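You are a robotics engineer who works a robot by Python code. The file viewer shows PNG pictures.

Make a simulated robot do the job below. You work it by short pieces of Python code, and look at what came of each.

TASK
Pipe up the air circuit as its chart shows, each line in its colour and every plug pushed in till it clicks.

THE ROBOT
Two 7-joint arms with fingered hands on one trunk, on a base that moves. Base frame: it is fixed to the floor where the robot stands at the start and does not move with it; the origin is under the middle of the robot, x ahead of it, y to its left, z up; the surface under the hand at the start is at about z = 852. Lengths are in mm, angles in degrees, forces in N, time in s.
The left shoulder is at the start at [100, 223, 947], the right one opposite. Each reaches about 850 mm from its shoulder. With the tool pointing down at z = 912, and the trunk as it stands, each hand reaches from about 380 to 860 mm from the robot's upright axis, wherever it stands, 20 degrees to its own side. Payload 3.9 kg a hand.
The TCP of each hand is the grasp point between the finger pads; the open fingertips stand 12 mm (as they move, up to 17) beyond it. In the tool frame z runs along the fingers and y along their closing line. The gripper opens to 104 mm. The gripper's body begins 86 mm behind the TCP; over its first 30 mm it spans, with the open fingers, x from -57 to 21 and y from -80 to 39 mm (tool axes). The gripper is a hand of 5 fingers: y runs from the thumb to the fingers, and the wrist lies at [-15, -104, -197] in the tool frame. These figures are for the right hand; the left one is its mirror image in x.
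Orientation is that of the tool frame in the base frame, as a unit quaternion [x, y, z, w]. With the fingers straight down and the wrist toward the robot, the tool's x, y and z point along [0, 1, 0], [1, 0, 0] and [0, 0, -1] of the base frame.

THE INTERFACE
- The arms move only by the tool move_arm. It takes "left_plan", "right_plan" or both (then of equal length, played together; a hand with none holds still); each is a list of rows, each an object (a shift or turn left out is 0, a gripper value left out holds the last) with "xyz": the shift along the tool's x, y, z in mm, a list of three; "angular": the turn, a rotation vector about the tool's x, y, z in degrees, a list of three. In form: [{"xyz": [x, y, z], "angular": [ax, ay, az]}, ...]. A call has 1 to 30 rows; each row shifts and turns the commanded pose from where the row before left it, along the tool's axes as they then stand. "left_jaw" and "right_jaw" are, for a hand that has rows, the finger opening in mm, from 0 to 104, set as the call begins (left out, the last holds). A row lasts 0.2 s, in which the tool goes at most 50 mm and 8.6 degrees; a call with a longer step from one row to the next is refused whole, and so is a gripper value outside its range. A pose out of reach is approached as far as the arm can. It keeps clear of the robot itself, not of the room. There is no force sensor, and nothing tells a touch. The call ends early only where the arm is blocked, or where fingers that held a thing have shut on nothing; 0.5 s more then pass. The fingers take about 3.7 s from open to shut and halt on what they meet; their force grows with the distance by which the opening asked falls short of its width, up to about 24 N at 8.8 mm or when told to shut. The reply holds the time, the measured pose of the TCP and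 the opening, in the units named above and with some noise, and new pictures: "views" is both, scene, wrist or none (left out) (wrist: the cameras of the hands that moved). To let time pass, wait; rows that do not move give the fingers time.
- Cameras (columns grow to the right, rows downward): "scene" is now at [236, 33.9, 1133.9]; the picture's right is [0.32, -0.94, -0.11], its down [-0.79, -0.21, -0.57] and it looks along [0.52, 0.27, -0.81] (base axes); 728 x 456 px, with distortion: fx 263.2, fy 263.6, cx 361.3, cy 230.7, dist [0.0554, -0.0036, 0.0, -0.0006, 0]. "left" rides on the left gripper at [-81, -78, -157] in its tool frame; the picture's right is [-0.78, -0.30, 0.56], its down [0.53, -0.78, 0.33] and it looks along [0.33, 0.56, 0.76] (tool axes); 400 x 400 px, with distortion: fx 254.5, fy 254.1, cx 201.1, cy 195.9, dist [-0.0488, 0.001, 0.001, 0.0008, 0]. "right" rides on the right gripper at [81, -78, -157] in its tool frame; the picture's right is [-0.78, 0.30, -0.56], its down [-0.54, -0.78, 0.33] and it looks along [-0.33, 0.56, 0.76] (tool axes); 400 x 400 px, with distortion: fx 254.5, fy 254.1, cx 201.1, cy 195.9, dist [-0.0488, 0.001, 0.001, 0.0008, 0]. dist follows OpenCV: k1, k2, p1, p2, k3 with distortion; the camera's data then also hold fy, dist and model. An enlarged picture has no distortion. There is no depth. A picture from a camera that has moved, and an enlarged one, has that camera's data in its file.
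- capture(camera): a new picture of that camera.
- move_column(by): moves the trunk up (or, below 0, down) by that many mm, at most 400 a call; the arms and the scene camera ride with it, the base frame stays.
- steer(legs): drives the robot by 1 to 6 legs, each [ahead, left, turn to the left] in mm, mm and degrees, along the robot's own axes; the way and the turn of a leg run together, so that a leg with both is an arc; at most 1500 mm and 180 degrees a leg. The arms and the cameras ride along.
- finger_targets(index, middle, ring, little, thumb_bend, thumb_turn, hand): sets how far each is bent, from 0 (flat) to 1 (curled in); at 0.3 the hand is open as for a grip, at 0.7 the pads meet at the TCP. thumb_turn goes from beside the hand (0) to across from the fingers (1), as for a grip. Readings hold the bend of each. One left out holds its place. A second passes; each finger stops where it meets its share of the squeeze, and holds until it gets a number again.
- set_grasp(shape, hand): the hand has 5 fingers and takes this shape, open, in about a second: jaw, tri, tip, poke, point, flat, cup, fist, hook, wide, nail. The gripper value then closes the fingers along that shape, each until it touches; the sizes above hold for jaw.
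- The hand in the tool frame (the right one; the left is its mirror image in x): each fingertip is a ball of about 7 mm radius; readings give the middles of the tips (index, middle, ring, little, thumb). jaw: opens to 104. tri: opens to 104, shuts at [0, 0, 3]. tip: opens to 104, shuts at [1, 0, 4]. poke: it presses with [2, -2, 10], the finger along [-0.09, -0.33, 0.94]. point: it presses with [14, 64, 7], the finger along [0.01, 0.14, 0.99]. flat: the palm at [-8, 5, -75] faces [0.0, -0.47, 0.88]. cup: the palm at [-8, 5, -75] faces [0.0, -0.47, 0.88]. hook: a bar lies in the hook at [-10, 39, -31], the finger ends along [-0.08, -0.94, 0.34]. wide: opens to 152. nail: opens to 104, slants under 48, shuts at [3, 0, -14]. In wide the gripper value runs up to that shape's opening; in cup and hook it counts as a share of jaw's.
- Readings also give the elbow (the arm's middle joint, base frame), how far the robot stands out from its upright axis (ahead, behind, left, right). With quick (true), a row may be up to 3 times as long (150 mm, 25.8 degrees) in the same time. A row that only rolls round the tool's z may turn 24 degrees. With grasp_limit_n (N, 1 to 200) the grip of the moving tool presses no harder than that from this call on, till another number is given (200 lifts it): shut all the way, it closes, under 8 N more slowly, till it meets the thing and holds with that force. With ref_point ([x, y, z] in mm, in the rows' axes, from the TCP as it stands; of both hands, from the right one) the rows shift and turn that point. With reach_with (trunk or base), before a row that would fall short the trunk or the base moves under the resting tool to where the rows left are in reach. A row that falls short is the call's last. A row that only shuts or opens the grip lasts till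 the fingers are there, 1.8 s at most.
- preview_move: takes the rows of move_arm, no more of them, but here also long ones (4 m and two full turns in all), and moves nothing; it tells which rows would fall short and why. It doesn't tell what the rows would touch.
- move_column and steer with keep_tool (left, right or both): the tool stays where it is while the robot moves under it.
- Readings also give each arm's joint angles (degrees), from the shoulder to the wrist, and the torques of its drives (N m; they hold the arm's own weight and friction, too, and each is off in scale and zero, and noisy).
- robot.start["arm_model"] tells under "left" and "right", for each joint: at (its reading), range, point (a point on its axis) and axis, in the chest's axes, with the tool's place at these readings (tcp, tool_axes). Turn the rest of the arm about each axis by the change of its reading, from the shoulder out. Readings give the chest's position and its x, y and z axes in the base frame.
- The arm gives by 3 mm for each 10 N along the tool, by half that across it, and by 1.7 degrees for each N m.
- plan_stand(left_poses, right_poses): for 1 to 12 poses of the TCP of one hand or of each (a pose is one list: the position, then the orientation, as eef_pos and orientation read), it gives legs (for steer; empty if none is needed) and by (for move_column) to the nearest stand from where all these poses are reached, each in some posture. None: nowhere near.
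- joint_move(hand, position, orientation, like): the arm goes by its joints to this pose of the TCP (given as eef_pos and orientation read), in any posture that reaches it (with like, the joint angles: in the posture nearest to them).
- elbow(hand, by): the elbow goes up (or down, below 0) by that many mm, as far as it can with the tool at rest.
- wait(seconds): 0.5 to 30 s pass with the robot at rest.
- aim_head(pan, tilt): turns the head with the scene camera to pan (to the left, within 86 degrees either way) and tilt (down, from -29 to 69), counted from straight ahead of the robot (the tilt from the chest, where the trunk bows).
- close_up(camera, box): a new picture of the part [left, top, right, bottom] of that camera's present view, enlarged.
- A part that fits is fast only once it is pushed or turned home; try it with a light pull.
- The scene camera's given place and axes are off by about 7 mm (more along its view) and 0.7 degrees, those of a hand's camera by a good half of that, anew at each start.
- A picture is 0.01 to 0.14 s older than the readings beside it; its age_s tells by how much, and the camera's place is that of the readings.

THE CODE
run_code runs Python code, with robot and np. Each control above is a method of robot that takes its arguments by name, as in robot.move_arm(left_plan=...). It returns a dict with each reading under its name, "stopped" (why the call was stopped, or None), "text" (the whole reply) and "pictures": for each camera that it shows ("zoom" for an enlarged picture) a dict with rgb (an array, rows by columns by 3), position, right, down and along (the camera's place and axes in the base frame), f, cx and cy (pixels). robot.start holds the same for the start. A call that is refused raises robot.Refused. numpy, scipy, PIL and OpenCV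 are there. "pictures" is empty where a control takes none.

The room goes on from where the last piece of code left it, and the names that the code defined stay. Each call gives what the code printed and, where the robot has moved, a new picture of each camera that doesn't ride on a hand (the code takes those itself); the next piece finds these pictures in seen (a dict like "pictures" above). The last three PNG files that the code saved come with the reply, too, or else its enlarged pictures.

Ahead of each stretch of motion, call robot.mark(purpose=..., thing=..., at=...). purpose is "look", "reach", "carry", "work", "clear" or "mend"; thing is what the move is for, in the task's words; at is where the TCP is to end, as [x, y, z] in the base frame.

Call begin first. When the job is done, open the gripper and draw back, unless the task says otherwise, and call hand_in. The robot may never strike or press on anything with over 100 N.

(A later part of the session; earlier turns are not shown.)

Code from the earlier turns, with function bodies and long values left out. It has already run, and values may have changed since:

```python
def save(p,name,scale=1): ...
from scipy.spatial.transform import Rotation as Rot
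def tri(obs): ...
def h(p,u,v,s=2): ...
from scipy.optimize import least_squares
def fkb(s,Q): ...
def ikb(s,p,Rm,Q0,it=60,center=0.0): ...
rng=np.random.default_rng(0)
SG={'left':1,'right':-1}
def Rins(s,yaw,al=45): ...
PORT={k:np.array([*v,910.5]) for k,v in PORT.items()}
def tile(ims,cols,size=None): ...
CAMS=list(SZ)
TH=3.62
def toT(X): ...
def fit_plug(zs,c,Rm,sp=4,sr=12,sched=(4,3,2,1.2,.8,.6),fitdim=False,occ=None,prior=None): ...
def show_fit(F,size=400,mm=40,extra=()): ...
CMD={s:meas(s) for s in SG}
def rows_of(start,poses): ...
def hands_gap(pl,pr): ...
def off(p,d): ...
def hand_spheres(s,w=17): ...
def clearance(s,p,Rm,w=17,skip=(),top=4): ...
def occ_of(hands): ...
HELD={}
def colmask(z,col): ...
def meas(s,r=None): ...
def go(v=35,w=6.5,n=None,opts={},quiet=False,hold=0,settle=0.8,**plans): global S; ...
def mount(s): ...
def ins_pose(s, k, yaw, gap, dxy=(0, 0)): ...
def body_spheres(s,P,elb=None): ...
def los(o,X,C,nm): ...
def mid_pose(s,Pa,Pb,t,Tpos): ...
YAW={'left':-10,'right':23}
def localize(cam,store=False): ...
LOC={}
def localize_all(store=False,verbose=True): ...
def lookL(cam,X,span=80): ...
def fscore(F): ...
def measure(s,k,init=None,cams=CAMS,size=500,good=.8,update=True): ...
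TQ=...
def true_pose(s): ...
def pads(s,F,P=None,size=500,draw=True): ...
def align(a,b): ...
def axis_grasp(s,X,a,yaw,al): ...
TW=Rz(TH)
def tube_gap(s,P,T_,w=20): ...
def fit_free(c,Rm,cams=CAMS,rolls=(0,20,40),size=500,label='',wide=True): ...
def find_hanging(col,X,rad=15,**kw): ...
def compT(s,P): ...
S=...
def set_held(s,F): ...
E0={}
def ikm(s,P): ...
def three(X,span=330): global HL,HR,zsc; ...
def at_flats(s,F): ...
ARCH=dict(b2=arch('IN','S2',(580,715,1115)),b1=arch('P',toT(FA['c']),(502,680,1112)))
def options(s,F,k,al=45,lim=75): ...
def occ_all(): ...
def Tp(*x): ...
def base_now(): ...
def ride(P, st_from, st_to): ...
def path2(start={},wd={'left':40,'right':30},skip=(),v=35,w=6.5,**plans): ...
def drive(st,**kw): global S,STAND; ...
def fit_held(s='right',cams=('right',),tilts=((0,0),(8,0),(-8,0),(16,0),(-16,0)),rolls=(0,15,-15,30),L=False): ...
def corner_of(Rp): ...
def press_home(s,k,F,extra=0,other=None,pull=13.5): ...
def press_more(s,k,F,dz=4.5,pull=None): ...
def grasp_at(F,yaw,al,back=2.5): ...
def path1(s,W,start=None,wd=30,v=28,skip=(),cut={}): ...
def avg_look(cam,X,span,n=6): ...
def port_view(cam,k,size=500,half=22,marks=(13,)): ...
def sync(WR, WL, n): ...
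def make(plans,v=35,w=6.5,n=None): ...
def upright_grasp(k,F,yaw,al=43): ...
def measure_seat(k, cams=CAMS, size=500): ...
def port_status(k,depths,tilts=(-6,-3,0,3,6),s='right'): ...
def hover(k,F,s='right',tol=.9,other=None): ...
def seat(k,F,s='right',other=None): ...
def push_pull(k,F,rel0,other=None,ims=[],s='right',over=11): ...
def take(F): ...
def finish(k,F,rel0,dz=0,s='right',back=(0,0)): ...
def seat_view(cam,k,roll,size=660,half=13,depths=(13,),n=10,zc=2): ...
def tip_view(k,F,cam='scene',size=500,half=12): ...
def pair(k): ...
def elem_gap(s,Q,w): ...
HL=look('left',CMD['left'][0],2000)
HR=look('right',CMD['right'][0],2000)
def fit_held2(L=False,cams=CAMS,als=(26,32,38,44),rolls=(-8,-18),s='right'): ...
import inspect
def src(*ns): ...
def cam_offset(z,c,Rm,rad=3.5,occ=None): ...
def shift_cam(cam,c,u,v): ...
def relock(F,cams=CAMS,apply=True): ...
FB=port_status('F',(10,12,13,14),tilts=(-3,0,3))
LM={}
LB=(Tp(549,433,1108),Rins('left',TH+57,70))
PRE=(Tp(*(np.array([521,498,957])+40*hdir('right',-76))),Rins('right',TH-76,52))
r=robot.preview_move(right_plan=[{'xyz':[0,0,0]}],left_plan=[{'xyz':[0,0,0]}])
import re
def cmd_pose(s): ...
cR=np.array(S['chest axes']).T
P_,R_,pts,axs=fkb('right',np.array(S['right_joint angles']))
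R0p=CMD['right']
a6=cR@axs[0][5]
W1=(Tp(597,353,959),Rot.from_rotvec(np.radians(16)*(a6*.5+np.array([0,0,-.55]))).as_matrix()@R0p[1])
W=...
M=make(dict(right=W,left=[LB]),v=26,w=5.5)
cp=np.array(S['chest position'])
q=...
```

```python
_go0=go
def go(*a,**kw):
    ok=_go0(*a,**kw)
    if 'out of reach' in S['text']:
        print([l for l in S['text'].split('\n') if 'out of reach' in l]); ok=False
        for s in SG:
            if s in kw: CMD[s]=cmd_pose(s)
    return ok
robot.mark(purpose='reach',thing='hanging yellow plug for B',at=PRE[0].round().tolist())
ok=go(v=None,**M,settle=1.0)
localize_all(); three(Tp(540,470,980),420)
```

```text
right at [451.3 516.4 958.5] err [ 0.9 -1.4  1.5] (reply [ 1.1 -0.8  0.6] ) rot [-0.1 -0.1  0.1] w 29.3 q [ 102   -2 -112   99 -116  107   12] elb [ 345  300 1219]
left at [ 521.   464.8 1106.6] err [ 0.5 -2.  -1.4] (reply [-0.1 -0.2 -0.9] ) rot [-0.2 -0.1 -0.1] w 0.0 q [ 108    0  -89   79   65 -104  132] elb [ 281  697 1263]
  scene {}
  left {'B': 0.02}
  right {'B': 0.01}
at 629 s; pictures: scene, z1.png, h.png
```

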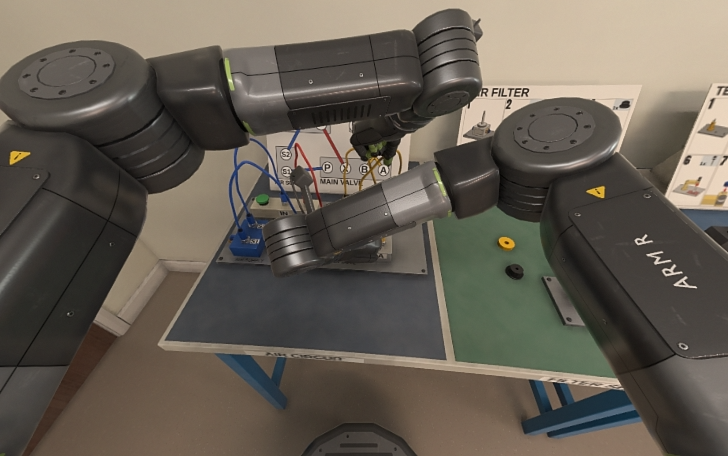

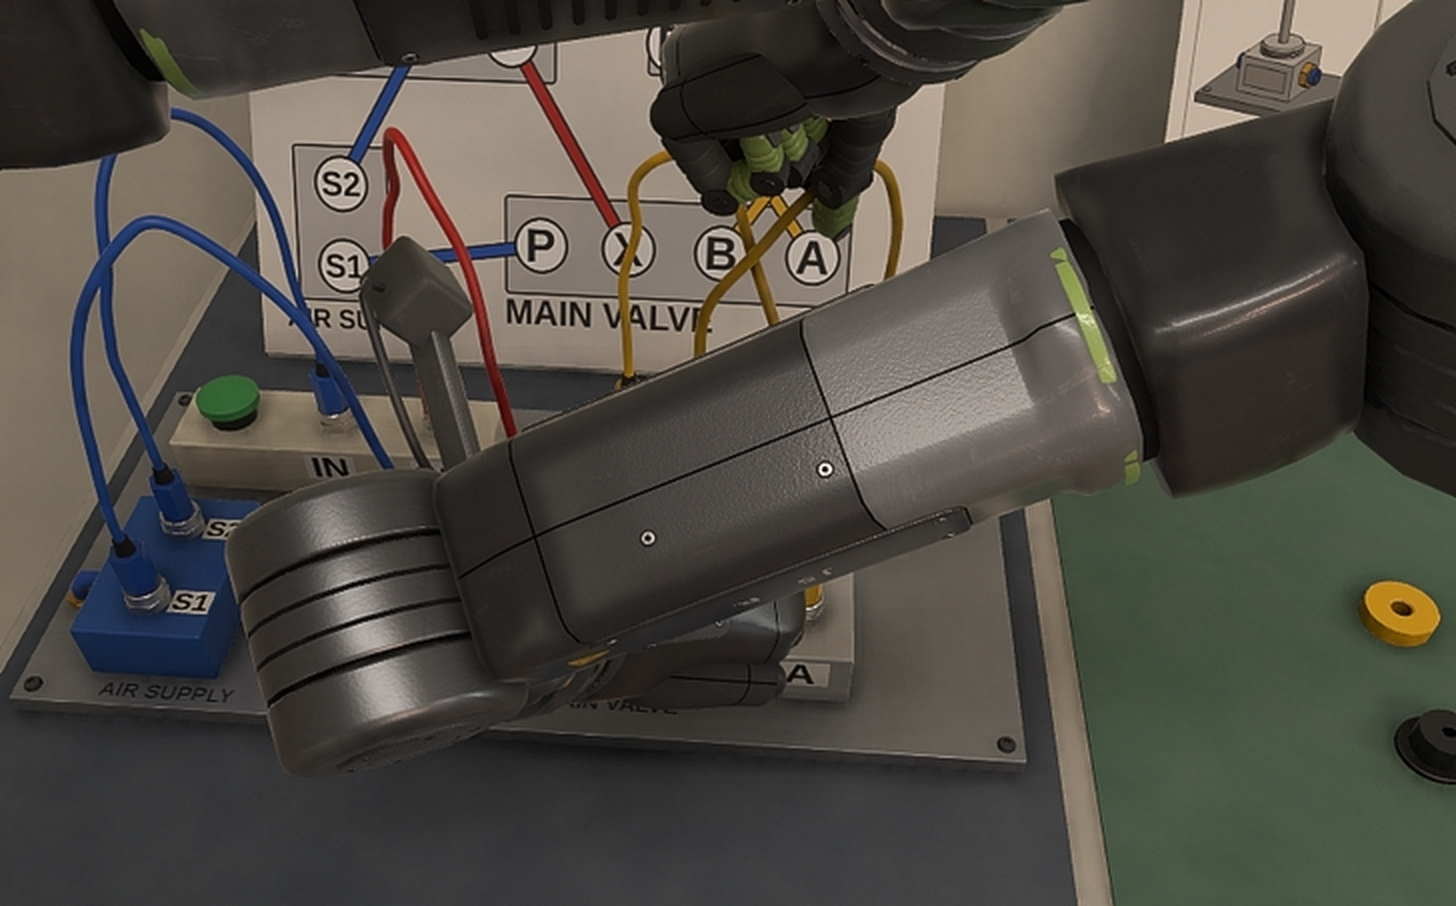

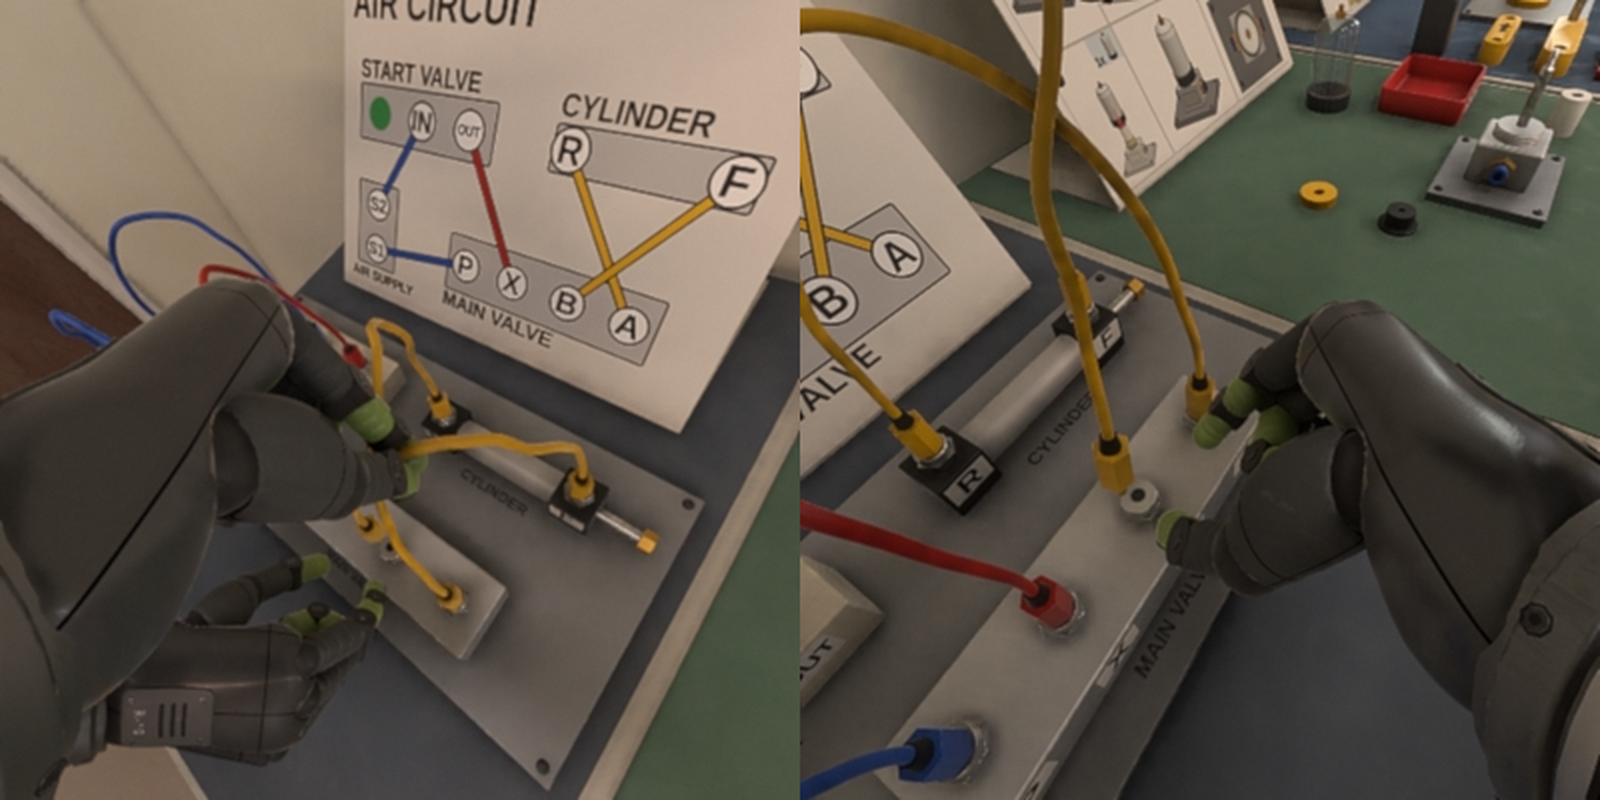

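```python
LR=('left','right')
localize_all()
ims=[]
for k,cams in (('X',('right',)),('P',('right',)),('A',('left',)),('R',LR),('F',LR)):
    if k=='F': LM['F']=dict(c=FB['c'],R=FB['R'],zs=[]); old=[]
    else: old=[z for z,e in zip(LM[k]['zs'],LM[k]['E']) if e['vis'].sum()>20]
    zs=old+[z for z in (lookL(c_,LM[k]['c']) for c_ in cams) if z is not None]
    F=max([fit_plug(zs,PORT[k]+[0,0,11.3+dz],align(LM[k]['R'][:,2],np.array([0,0,-1.]))@LM[k]['R'],sp=1.5,sr=np.array([3,3,10]),sched=(2,1.5,1,.7,.6)) for dz in (0,1,-1)],key=fscore)
    print(k,(F['c']-PORT[k]).round(2),np.degrees(F['a'][:2]).round(1),F['score'],F['off'].round(2)); LM[k]=F; ims+=show_fit(F,300,32)[-1:]
X,e=tri([h(HL,368,528),h(HR,314,463)]); print('hang',toT(X).round(1),e)
COL='yellow' if 'yellow' in inspect.getsource(colmask) else 'y'
FA=find_hanging(COL,X,rad=5,cams=LR); print('corner',corner_of(FA['R'])); save(tile(FA['ims'],3),'t.png'); save(tile(ims,5),'u.png')
options('right',FA,'B',al=52,lim=100)
```

```text
scene {}
  left {'B': 0.02}
  right {'B': 0.01}
X [-0.39  0.03 10.87] [-3.8 -1.5] [0.86, 0.87] [ 0.19 -0.14  0.07  0.3 ]
P [-0.58  0.16 11.07] [-2.3 -3.9] [0.86, 0.76] [ 0.2  -0.11  0.06  0.28]
A [-0.29 -0.02 11.48] [1.5 0.5] [0.9, 0.83, 0.9, 0.84] [ 0.13 -0.06  0.   -0.14 -0.3   0.2   0.15  0.01]
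R [-0.02 -0.2  11.54] [-3.2 -3.1] [0.83, 0.82, 0.74, 0.84, 0.72] [-0.01 -0.03  0.03  0.05 -0.08  0.06  0.09 -0.19  0.06  0.04]
F [ 0.35 -0.56 12.35] [-1.5  0.8] [0.81, 0.72] [-0.1  -0.08  0.1  -0.19]
hang [520.6 498.2 952. ] [0.2, 0.2]
 T [521.9 497.1 948.1] axis [-0.01  0.12 -0.99] n [3, 72] [0.78, 0.89] off 0.14
corner 15.169168664187247
-74.8 grasp 42 [('index/A', 16.8), ('mid/A', 19.6)] [('y1', 9, 'index')] [22, 6] 
     ins 69 [('index/A', 4.4), ('mid/A', 10.4)] [('y1', 12, 'index')] [18, 5] (-11.6, 'forearm')
-14.8 grasp 35 [('little/A', -0.8), ('ring/A', 4.7)] [('y1', -12, 'index')] [13, 32] 
     ins 53 [('little/A', -10.9), ('ring/A', -9.3)] [('y1', -10, 'mid')] [12, 33] (0.0, 'thumb')
45.2 grasp 8 [('thumb/A', 19.0), ('index/X', 29.8)] [('y1', -10, 'thumb')] [None, 51] 
     ins 15 [('thumb/A', 0.1), ('index/main', 18.0)] [('y1', -15, 'thumb')] [20, 51] (7.3, 'thumb')
at 629 s; pictures: t.png, u.png
```

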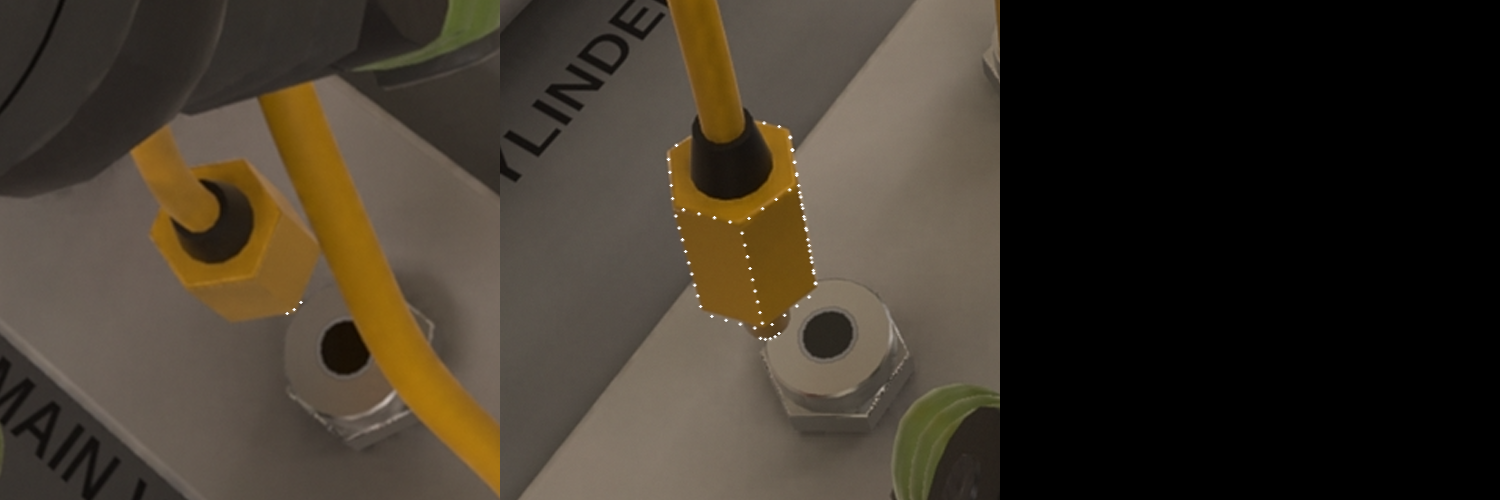

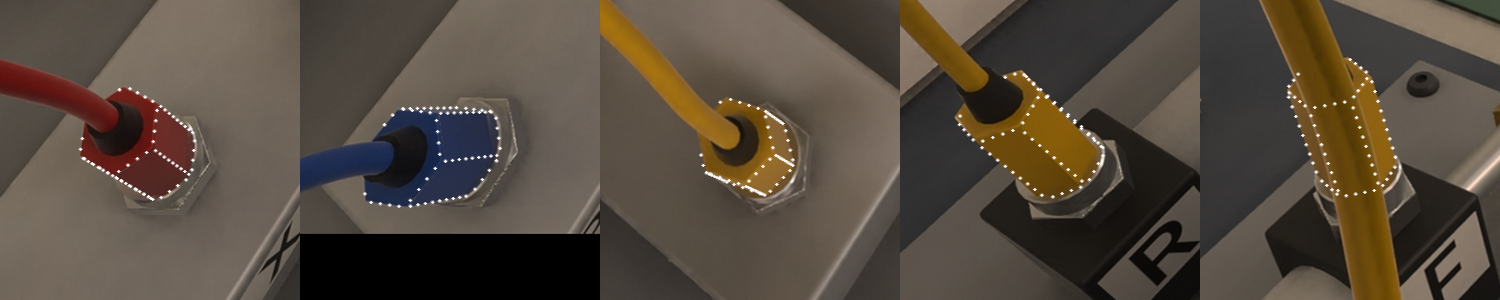

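```python
_occ0=occ_all; _lookL0=lookL; NOSCENE=True
def occ_all(): return occ_of(['right']) if NOSCENE else _occ0()
def lookL(cam,X,span=80): return None if (NOSCENE and cam=='scene') else _lookL0(cam,X,span)
def localize2(cam,names,verbose=True,useB=True):
    LOC[cam],res,_=localize(cam); p0,R0_=LOC[cam]; P=[];U=[];Wt=[];nm=[]; occ=occ_all()
    if 'B' in res and useB: C=(PORT['B']-p0)@R0_; P.append(PORT['B']); U.append(C[:2]/C[2]); Wt.append(1/.12); nm.append('B')
    for k in names:
        F=LM[k]; z=lookL(cam,F['c'])
        if z is None: continue
        o=occ[np.linalg.norm(np.cross(occ[:,:3]-F['c'],(p0-F['c'])/np.linalg.norm(p0-F['c'])),axis=1)<occ[:,3]+35]
        u,v,s0=cam_offset(z,F['c'],F['R'],rad=2.8,occ=o if len(o) else None)
        if s0<.6: continue
        C=(F['c']+u*z['right']+v*z['down']-p0)@R0_; P.append(F['c']); U.append(C[:2]/C[2]); Wt.append(1/.25); nm.append(k+'%.2f'%s0)
    if not P: print(cam,'no landmarks'); return
    P=np.array(P);U=np.array(U);Wt=np.array(Wt)
    pose=lambda d:(p0+R0_@d[:3],R0_@Rot.from_rotvec(np.radians(d[3:])).as_matrix())
    def e(d):
        p,R_=pose(d); C=(P-p)@R_; return C[:,:2]-U*C[:,2:]
    r=least_squares(lambda d:np.r_[(e(d)*Wt[:,None]).ravel(),d/[1,1,1,.2,.2,.2]],np.zeros(6),loss='soft_l1',f_scale=2); LOC[cam]=pose(r.x)
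    if verbose: print(' ',cam,{k:(round(float(np.linalg.norm(a)),2),round(float(np.linalg.norm(b)),2)) for k,a,b in zip(nm,e(np.zeros(6)),e(r.x))},r.x.round(2))
USE={'left':['A','X','R'],'right':['X','P','A','R'],'scene':['X','P','A','R']}
def localize_all(store=False,verbose=True):
    for c in CAMS:
        if not(NOSCENE and c=='scene'): localize2(c,USE[c],verbose)
localize_all()
FA=find_hanging(COL,X,rad=5,cams=LR); print('corner',corner_of(FA['R'])); save(tile(FA['ims'],3),'t.png')
print((true_pose('right')[0]-CMD['right'][0]).round(1))
for al in (48,52,56):
    G=grasp_at(FA,corner_of(FA['R'])-90-2,al); print(al,toT(G[0]).round(1),clearance('right',*G,30,top=2),tube_gap('right',G,ARCH['y1'],30),tube_gap('right',G,ARCH['r'],30),hands_gap(CMD['left'],G),ikm('right',G))
```

```text
left {'B': (0.0, 0.08), 'A0.74': (0.35, 0.26), 'R0.69': (0.35, 0.13)} [-0.21  0.18  0.28  0.01 -0.   -0.06]
  right {'B': (0.0, 0.05), 'X0.79': (0.25, 0.09), 'P0.66': (0.38, 0.05), 'A0.62': (0.7, 0.44), 'R0.60': (0.28, 0.12)} [ 0.28  0.15  0.7  -0.03 -0.06  0.12]
 T [521.2 497.8 947.8] axis [ 0.12 -0.01 -0.99] n [71, 57] [0.46, 0.75] off 0.14
corner 15.404636506524362
[ 1.2 -1.2  0.8]
48 [517.7 497.1 953.2] [('thumb/X', 17.7), ('index/A', 19.1)] (16, 'index') (27, 'thumb') (86, 'little', 'cam') [14, 5]
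52 [517.9 497.2 953.4] [('thumb/X', 17.7), ('index/A', 19.4)] (15, 'index') (26, 'thumb') (81, 'little', 'cam') [15, 10]
56 [518.1 497.2 953.6] [('thumb/X', 17.7), ('index/A', 19.8)] (15, 'index') (26, 'thumb') (77, 'little', 'cam') [15, 2]
at 629 s; pictures: t.png
```

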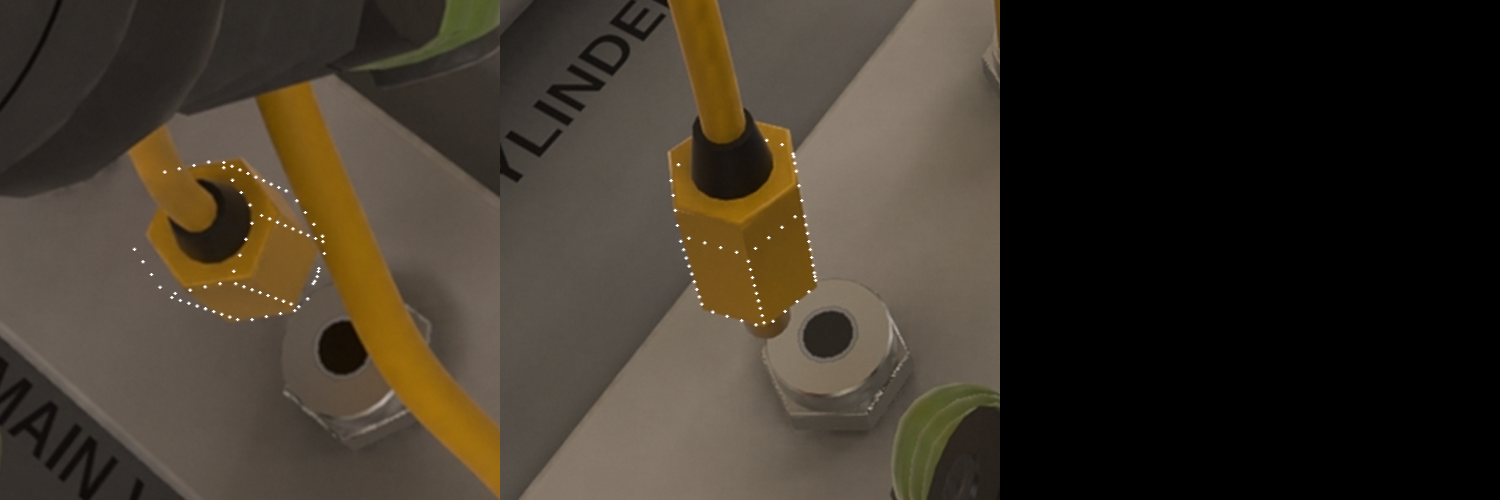

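```python
a0=TW@np.array([-0.01,0.12,-0.99]); a0/=np.linalg.norm(a0)
FA=fit_free(Tp(521.9,497.1,948.1),align(FA['a'],a0)@FA['R'],rolls=(0,5,-5)); print('corner',corner_of(FA['R'])); save(tile(FA['ims'],3),'t.png')
for al in (48,52,56):
  for dy in (0,-3):
    G=grasp_at(FA,corner_of(FA['R'])-90+dy,al); print(al,dy,toT(G[0]).round(1),clearance('right',*G,30,top=2),tube_gap('right',G,ARCH['y1'],30),tube_gap('right',G,ARCH['r'],30),hands_gap(CMD['left'],G),ikm('right',G))
```

```text
T [521.7 497.1 948.6] axis [-0.    0.12 -0.99] n [68, 68] [0.8, 0.9] off 0.16
corner 15.527125512066142
48 0 [518.9 495.7 954.3] [('index/A', 15.9), ('mid/A', 19.0)] (9, 'index') (29, 'thumb') (49, 'little', 'cam') [21, None]
48 -3 [518.8 495.8 954.3] [('index/A', 15.8), ('mid/A', 20.8)] (11, 'index') (28, 'thumb') (50, 'little', 'cam') [20, 12]
52 0 [519.1 495.7 954.5] [('index/A', 16.2), ('mid/A', 20.1)] (9, 'index') (29, 'thumb') (44, 'little', 'cam') [22, 3]
52 -3 [519.1 495.9 954.5] [('index/A', 16.1), ('thumb/X', 21.5)] (10, 'index') (28, 'thumb') (45, 'little', 'cam') [21, 7]
56 0 [519.3 495.8 954.6] [('index/A', 16.5), ('mid/A', 21.4)] (8, 'index') (29, 'thumb') (42, 'little', 'cam') [22, 2]
56 -3 [519.3 495.9 954.7] [('index/A', 16.3), ('thumb/X', 21.6)] (9, 'index') (28, 'thumb') (42, 'little', 'cam') [21, 0]
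at 629 s; pictures: t.png
```

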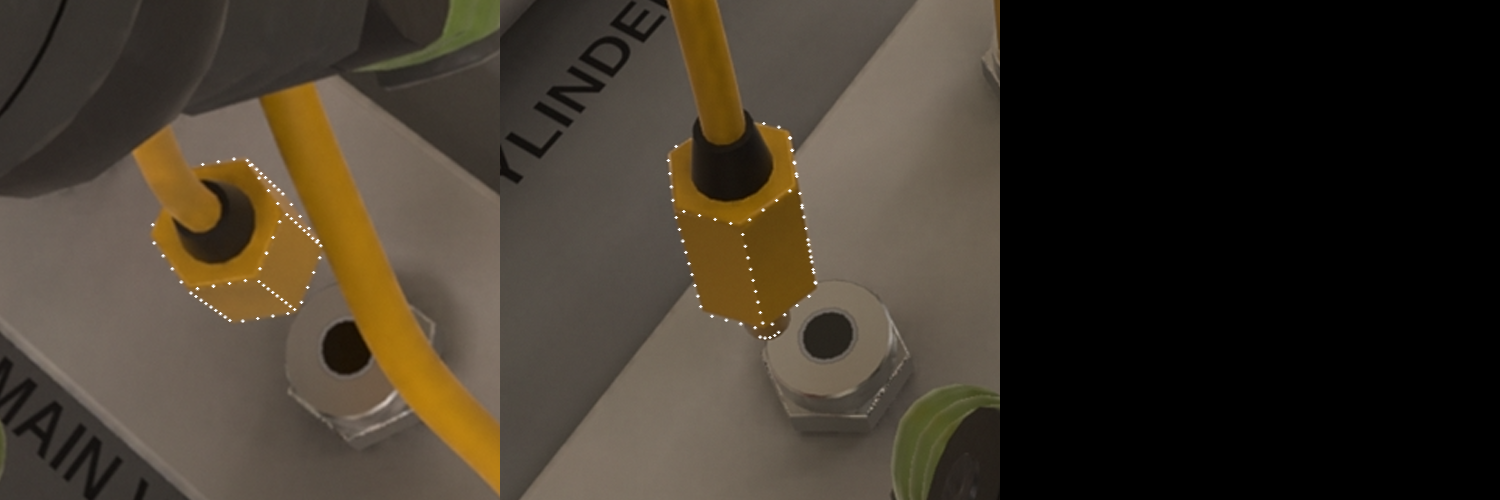

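```python
am=FA['a']*.7+.3*np.array([0,0,-1.])
G=compT('right',axis_grasp('right',FA['c']-2.5*FA['a'],am,-75.5,51))
print(robot.preview_move(right_plan=rows_of(CMD['right'],[G]))['text'][:100])
robot.mark(purpose='reach',thing='hanging yellow plug for B',at=G[0].round().tolist())
ok=go(right=[G],n=5,settle=0.8)
FA=at_flats('right',FA)
```

```text
every row is in reach
right fingertips at the last pose, as now bent (base frame): [[495.0, 509.0, 9
right at [486.4 526.8 954.4] err [ 0.9 -2.   0.8] (reply [-0.5 -0.9 -1.3] ) rot [0.1 0.1 0. ] w 29.3 q [ 101    0 -112   94 -120  100   10] elb [ 347  291 1214]
 T [521.3 497.6 948.7] axis [-0.02  0.12 -0.99] n [67, 66] [0.87, 0.94] off 0.11
    index y 23.4 toward-hand 0.3 toward-tip -3.6 | angle from corner (+ toward hand) -29 28 0.22
    thumb y -21.5 toward-hand -0.4 toward-tip 0.4 | angle from corner (+ toward hand) 28 30 0.18
    corner angle 29.5
at 630 s; pictures: scene, t.png
```

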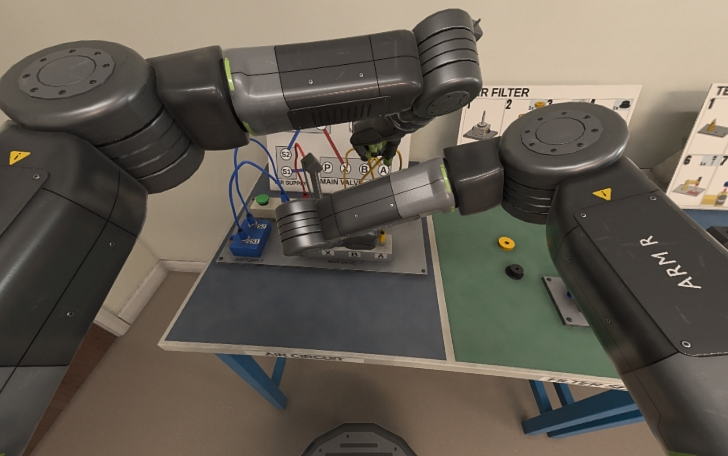

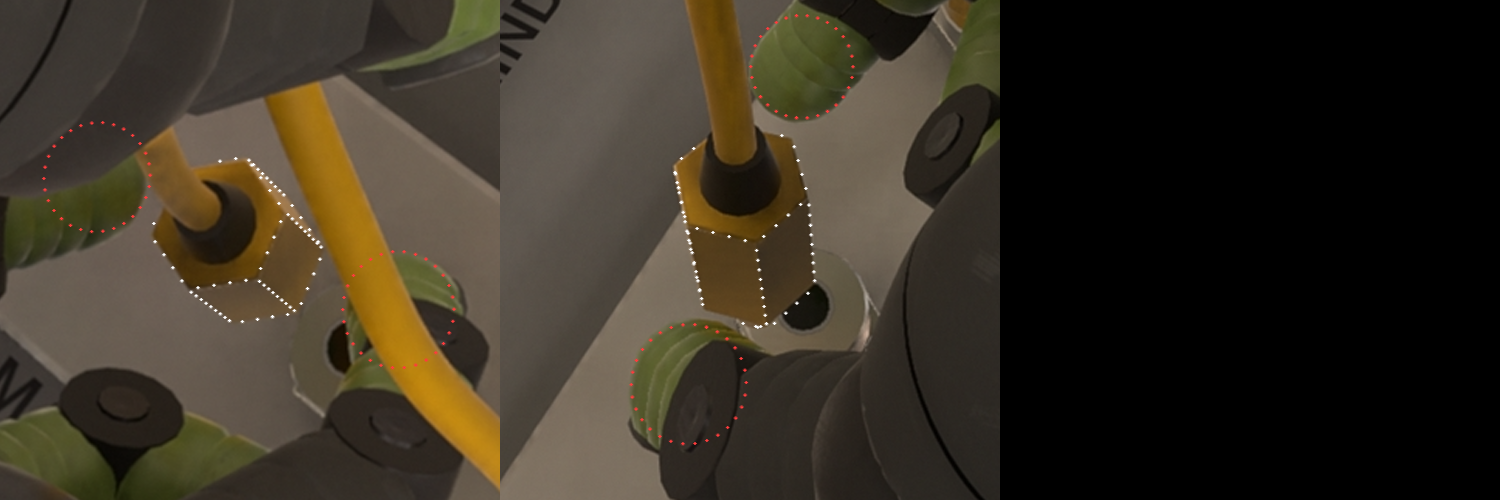

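```python
go(right=[CMD['right']],n=1,opts=dict(right_jaw=0,grasp_limit_n=12),settle=0.4); localize_all()
FA=fit_free(FA['c'],FA['R'],rolls=(0,10,-10)); pads('right',FA); set_held('right',FA); print(FA['va']); save(tile(FA['ims'],3),'t.png')
c,Rp=HELD['right']; print(c.round(1),np.degrees(np.arcsin(Rp[1,2])).round(1))
IB=ins_pose('right','B',-77,5); print(toT(IB[0]).round(1),ikm('right',IB),clearance('right',*off(IB,(0,0,-19)),15,skip=['B']))
# candidate left end poses after letting go: where its camera sees the stem and B
mp,mR=mount('left'); C,nm=body_spheres('right',IB)
tube=np.vstack([np.c_[T_,np.full(len(T_),2.5)] for T_ in ARCH.values()]); C2=np.vstack([C,tube]); nm2=nm+['tube']*len(tube)
out=[]
for x in (520,560,600,640):
  for y in (430,470,510,550,590,630):
    for yw in (57,35,10,-15,-40):
      for al in (70,50):
        L=(Tp(x,y,1165),Rins('left',TH+yw,al)); pc=L[0]+L[1]@mp; Rc=L[1]@mR; Xc=(PORT['B']+[0,0,10]-pc)@Rc
        if np.abs(Xc[:2]/Xc[2]).max()>.68: continue
        A_,na=hand_spheres('left',40); CL=np.c_[A_[:,:3]@L[1].T+L[0],A_[:,3]*.8]
        out.append((min(los(pc,PORT['B']+[0,0,3],C2,nm2)[0],los(pc,PORT['B']+[0,0,3],CL,na)[0]),x,y,yw,al,toT(pc).round().tolist(),los(pc,PORT['B']+[0,0,3],C2,nm2),los(pc,PORT['B']+[0,0,3],CL,na)))
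for o in sorted(out,reverse=True)[:25]: print(o)
```

```text
right at [486.2 526.7 954.4] err [ 0.7 -2.1  0.8] (reply [-0.7 -1.  -1.2] ) rot [0.1 0.1 0. ] w 10.2 q [ 101    0 -112   94 -120  100   10] elb [ 347  291 1214]
  left {'A0.73': (1.64, 0.06), 'R0.68': (1.49, 0.03)} [-0.09 -0.48  0.37  0.13 -0.05 -0.03]
  right {'X0.72': (0.49, 0.02), 'R0.61': (0.49, 0.01)} [-0.22  0.19 -0.01 -0.04 -0.02  0.01]
 T [521.7 497.1 949.6] axis [ 0.02  0.09 -1.  ] n [48, 37] [0.93, 0.96] off 0.14
    index y 8.9 toward-hand 3.9 toward-tip -3.7 | angle from corner (+ toward hand) -2 0 0
    thumb y -13.1 toward-hand 0.8 toward-tip -2.3 | angle from corner (+ toward hand) 29 20 0.18
25.421691991045634
[0.3 1.3 5.4] -0.2
[515.7 492.9 942.7] [17, 5] [('index/A', 9.8), ('mid/A', 13.7), ('index/main', 17.7), ('thumb/main', 17.7)]
(7.6, 600, 550, 10, 70, [527.0, 514.0, 1340.0], (7.6, 'thumb'), (38.4, 'cam'))
(7.6, 600, 510, -15, 70, [519.0, 509.0, 1340.0], (7.6, 'index'), (38.6, 'cam'))
(7.5, 560, 510, 35, 50, [474.0, 497.0, 1337.0], (7.5, 'index'), (11.4, 'thumb'))
(7.5, 560, 470, -40, 70, [486.0, 503.0, 1340.0], (7.5, 'thumb'), (29.8, 'thumb'))
(7.3, 560, 470, 10, 50, [476.0, 495.0, 1337.0], (7.3, 'index'), (9.4, 'thumb'))
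(7.2, 640, 510, -40, 70, [566.0, 543.0, 1340.0], (7.2, 'thumb'), (38.4, 'cam'))
(7.2, 640, 470, -40, 70, [566.0, 503.0, 1340.0], (7.2, 'index'), (38.2, 'cam'))
(7.2, 520, 470, -40, 70, [446.0, 503.0, 1340.0], (7.2, 'thumb'), (14.6, 'thumb'))
(7.1, 600, 470, -40, 70, [526.0, 503.0, 1340.0], (7.1, 'index'), (38.6, 'cam'))
(7.0, 560, 510, -15, 70, [479.0, 509.0, 1340.0], (7.0, 'thumb'), (31.8, 'thumb'))
(7.0, 520, 590, 57, 70, [496.0, 512.0, 1340.0], (7.0, 'thumb'), (38.5, 'cam'))
(7.0, 520, 550, 57, 50, [445.0, 506.0, 1337.0], (7.0, 'thumb'), (17.1, 'thumb'))
(7.0, 520, 550, 35, 70, [469.0, 487.0, 1340.0], (7.0, 'index'), (37.4, 'thumb'))
(7.0, 520, 430, -40, 50, [485.0, 510.0, 1337.0], (7.0, 'thumb'), (11.3, 'thumb'))
(6.8, 520, 510, 10, 70, [447.0, 474.0, 1340.0], (6.8, 'index'), (21.4, 'thumb'))
(6.8, 520, 510, -15, 70, [439.0, 509.0, 1340.0], (6.8, 'thumb'), (19.4, 'thumb'))
(6.7, 640, 510, -40, 50, [605.0, 590.0, 1337.0], (6.7, 'thumb'), (35.5, 'thumb'))
(6.7, 600, 470, -40, 50, [565.0, 550.0, 1337.0], (6.7, 'thumb'), (25.0, 'thumb'))
(6.7, 560, 550, 10, 70, [487.0, 514.0, 1340.0], (6.7, 'thumb'), (38.9, 'cam'))
(6.7, 520, 470, -15, 70, [439.0, 469.0, 1340.0], (6.7, 'index'), (11.0, 'thumb'))
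(6.6, 640, 550, -15, 70, [559.0, 549.0, 1340.0], (6.6, 'thumb'), (38.1, 'cam'))
(6.4, 520, 550, 10, 70, [447.0, 514.0, 1340.0], (6.4, 'thumb'), (36.3, 'thumb'))
(6.3, 560, 590, 35, 70, [509.0, 527.0, 1340.0], (6.3, 'thumb'), (38.4, 'cam'))
(6.2, 560, 550, 35, 70, [509.0, 487.0, 1340.0], (6.2, 'index'), (38.0, 'thumb'))
(6.2, 520, 430, -40, 70, [446.0, 463.0, 1340.0], (6.2, 'index'), (17.1, 'thumb'))
at 632 s; pictures: scene, t.png
```

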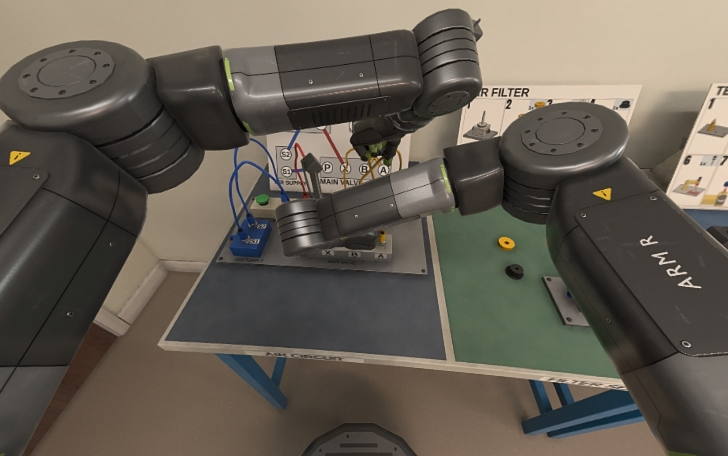

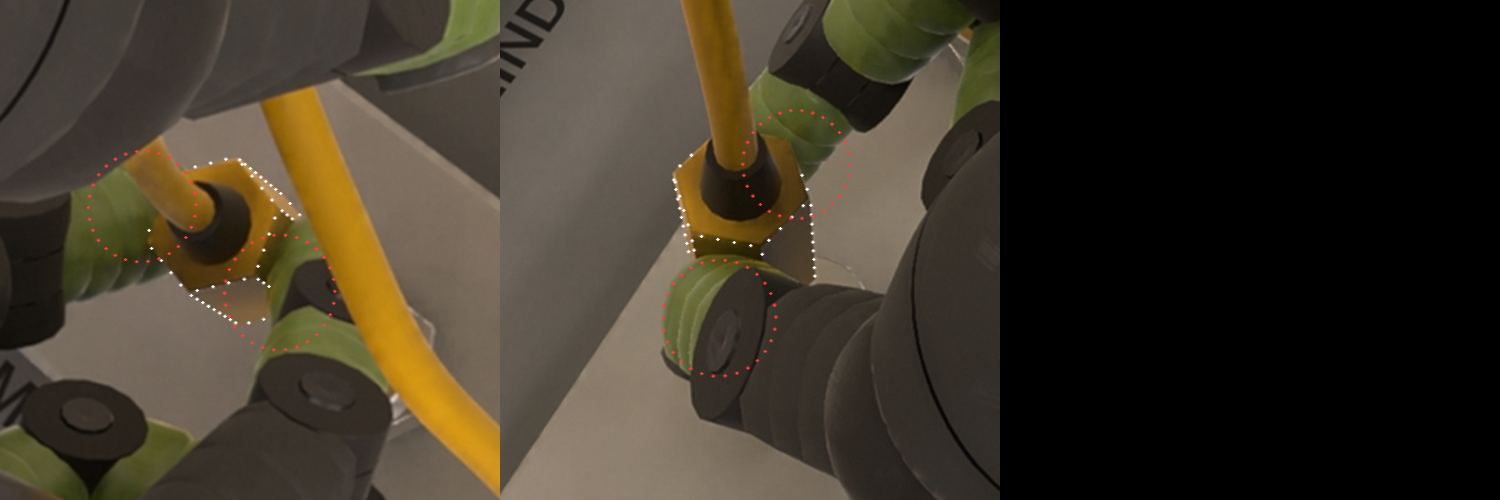

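```python
YAW['right']=-77; IB=ins_pose('right','B',-77,3.0); LC=(Tp(542,437,1098),CMD['left'][1])
print(tube_gap('left',LC,ARCH['y1'],0),tube_gap('left',off(LC,(0,0,-10)),ARCH['y1'],0),hands_gap(LC,IB))
robot.mark(purpose='carry',thing='yellow plug to port B',at=IB[0].round().tolist())
ok=go(right=[IB],left=[LC],n=5,settle=0.8)
localize_all(); FA=measure('right','B',good=.92); pads('right',FA); save(tile(FA['ims'],3),'t.png')
print((true_pose('right')[0]-CMD['right'][0]).round(1))
```

```text
(15, 'index') (7, 'index') (59, 'little', 'cam')
right at [483.2 524.5 941.5] err [-0.3  0.   0.8] (reply [-0.5  0.4 -0.6] ) rot [ 0.1  0.  -0. ] w 9.9 q [  95   -2 -110   90 -123  106    6] elb [ 347  301 1190]
left at [ 513.3  469.2 1097.4] err [-0.  -1.2 -0.6] (reply [-1.1 -1.1 -1.3] ) rot [-0.2 -0.1 -0.2] w 0.0 q [ 109    1  -93   82   67 -102  135] elb [ 278  702 1274]
  left {'A0.68': (1.24, 0.05), 'R0.70': (1.26, 0.04)} [ 0.32 -0.33 -0.13  0.09  0.05 -0.08]
  right {'X0.75': (0.65, 0.02)} [ 0.19 -0.27  0.17  0.04  0.03 -0.01]
right B tip-port [-0.85  1.71  2.35] tilt [-0.6  1.5] | held [-0.3  0.1  5.8] al 52.0 skew -1.7 roll -29.2 | n [43, 39] [0.9, 0.93] off 0.2
    index y 13.2 toward-hand 0.8 toward-tip -5.3 | angle from corner (+ toward hand) -26 14 0.23
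    thumb y -13.7 toward-hand 0.9 toward-tip -3.9 | angle from corner (+ toward hand) 33 22 0.18
[-0.3 -0.5  0.9]
at 633 s; pictures: scene, t.png
```

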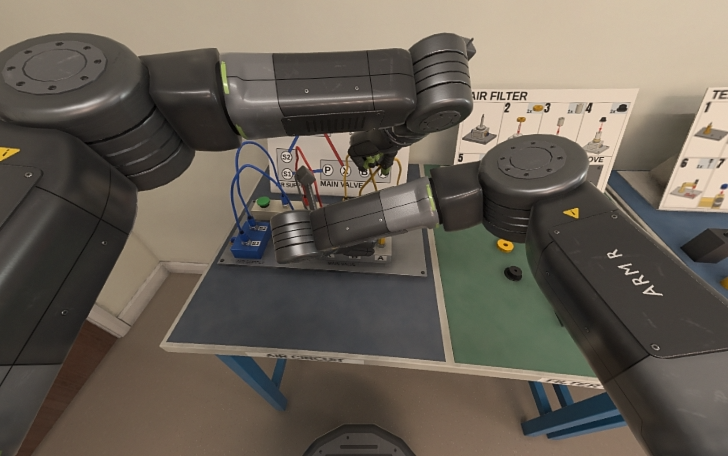

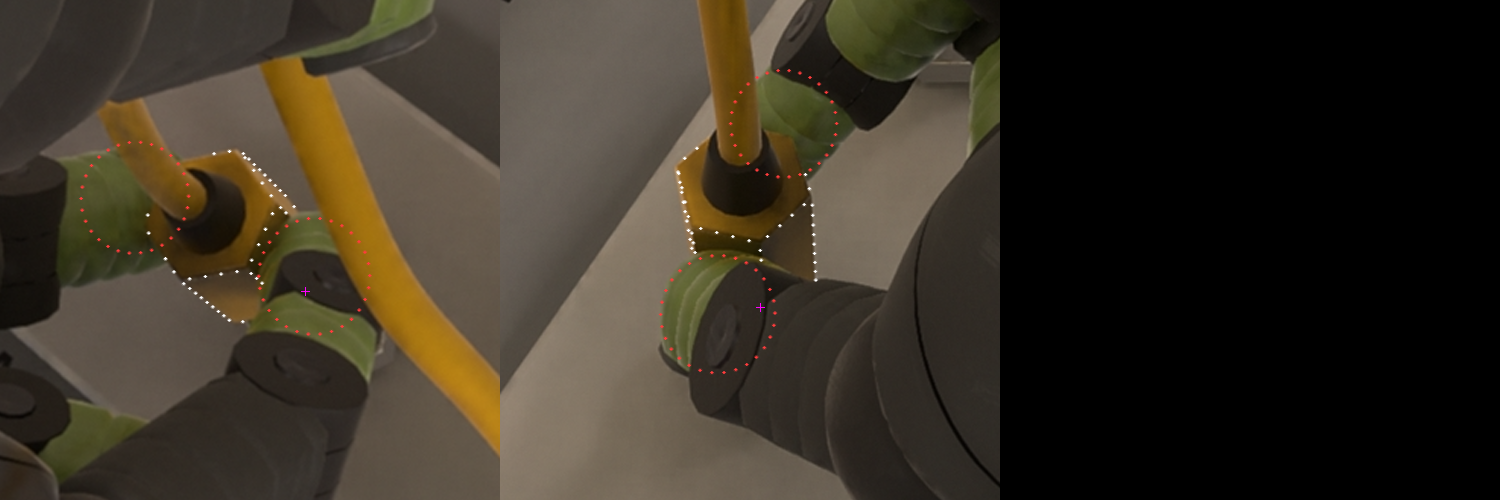

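```python
Ds=[FA['d']];Cs=[FA['c']-PORT['B']]
for i in range(3):
    localize_all(); FA=measure('right','B',good=.92); Ds.append(FA['d']); Cs.append(FA['c']-PORT['B'])
print(np.mean(Ds,0).round(2),np.mean(Cs,0).round(2))
HL=lookL('left',CMD['left'][0],2000); HR=lookL('right',CMD['right'][0],2000); save(np.hstack([HL['rgb'],HR['rgb']]),'h.png',2); save(_lookL0('scene',Tp(540,470,1000),300),'z1.png',2)
```

```text
left {'A0.69': (1.26, 0.03), 'R0.70': (1.26, 0.0)} [ 0.28 -0.36  0.09  0.09  0.06 -0.04]
  right {'X0.75': (0.65, 0.02)} [ 0.19 -0.27  0.17  0.04  0.03 -0.01]
right B tip-port [-0.53  1.31  2.33] tilt [-0.1  0.6] | held [-0.3  0.1  5.8] al 52.2 skew -0.7 roll -27.5 | n [45, 40] [0.91, 0.85] off 0.19
  left {'A0.69': (1.26, 0.03), 'R0.70': (1.26, 0.0)} [ 0.28 -0.36  0.09  0.09  0.06 -0.04]
  right {'X0.76': (0.65, 0.07), 'R0.60': (0.57, 0.06)} [ 0.07 -0.17  0.52  0.02  0.03 -0.05]
right B tip-port [-0.58  0.5   2.14] tilt [-0.3 -0.8] | held [-0.4  0.3  6. ] al 51.7 skew 0.5 roll -28.2 | n [44, 37] [0.9, 0.91] off 0.23
  left {'A0.68': (1.26, 0.03), 'R0.70': (1.26, 0.0)} [ 0.28 -0.36  0.09  0.09  0.06 -0.04]
  right {'X0.75': (0.65, 0.02)} [ 0.19 -0.27  0.17  0.04  0.03 -0.01]
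right B tip-port [-0.73  0.65  2.43] tilt [-0.4 -0.3] | held [-0.3  0.4  5.7] al 51.6 skew -0.0 roll -28.9 | n [45, 38] [0.86, 0.92] off 0.18
[-0.67  1.04  2.31] [-0.52  0.93 27.31]
at 633 s; pictures: h.png, z1.png
```

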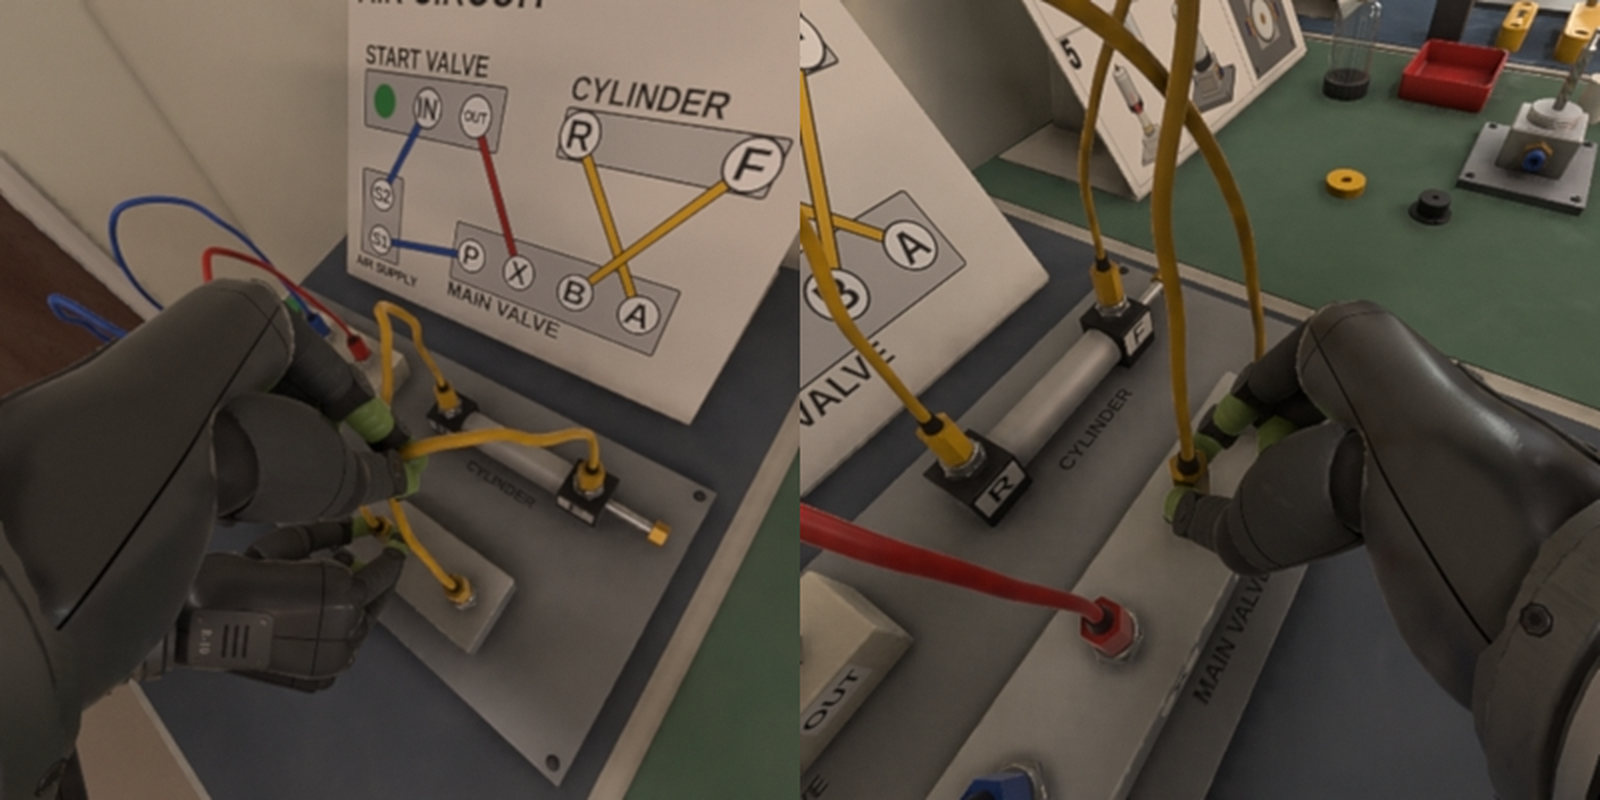

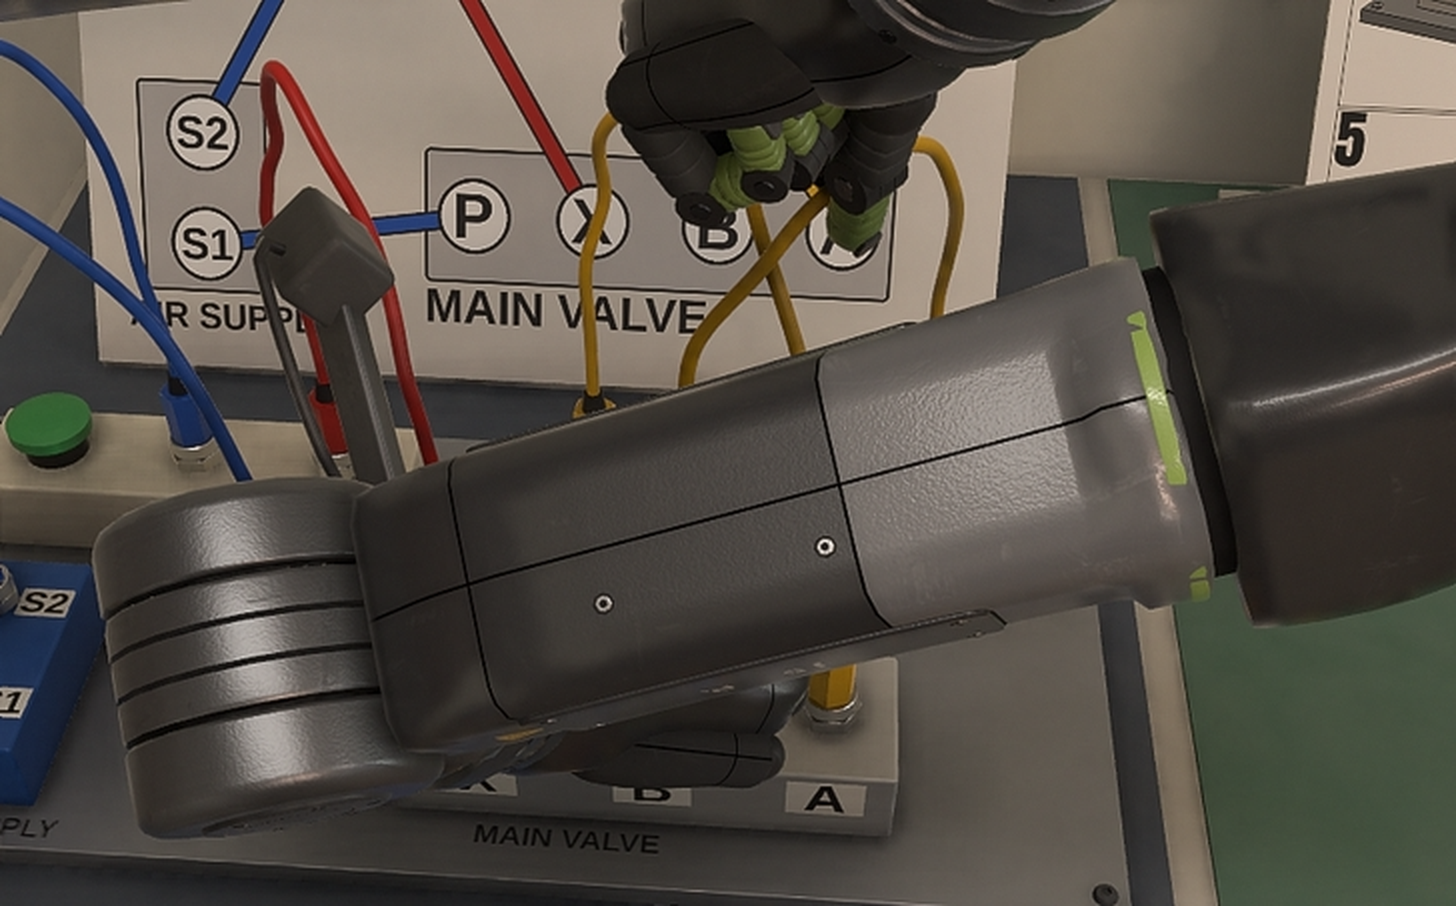

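```python
s='right'; k='B'; d=np.mean(Ds,0); p,Rm=CMD[s]; rel0=(PORT['B']+np.mean(Cs,0)-p)[2]; print('rel0',rel0)
TQ[s]=np.array(S[s+'_joint torques']); E0[s]=true_pose(s)[0]-CMD[s][0]
robot.mark(purpose='work',thing='push yellow plug into B',at=(p-d-[0,0,13.5]).round().tolist())
go(right=[(p-np.r_[.9*d[:2],1.3],Rm),(p-np.r_[.9*d[:2],d[2]+5.5],Rm)],left=[off(CMD['left'],(-3,-1,-9))],n=5,settle=0.4,quiet=True)
FA=port_status('B',(-1,1,3,4,5,6),tilts=(-4,0,4)); save(tile(FA['ims'],3),'t.png')
```

```text
rel0 -4.791977851992442
B tip-port [ 0.17 -0.39 -4.24] tilt [ 0.7 -0.1] corner heading(T) 14.3 n [46, 36] [0.92, 0.97]
    index y 8.2 toward-hand 3.3 toward-tip -3.4 | angle from corner (+ toward hand) -7 0 0
    thumb y -13.7 toward-hand 0.7 toward-tip -3.3 | angle from corner (+ toward hand) 32 22 0.15
    force [ 0.2  0.3 -2.7] give [-0.2 -0.3  0. ] plug z - cmd z -3.5 centre [-0.15 -0.34]
at 635 s; pictures: scene, t.png
```

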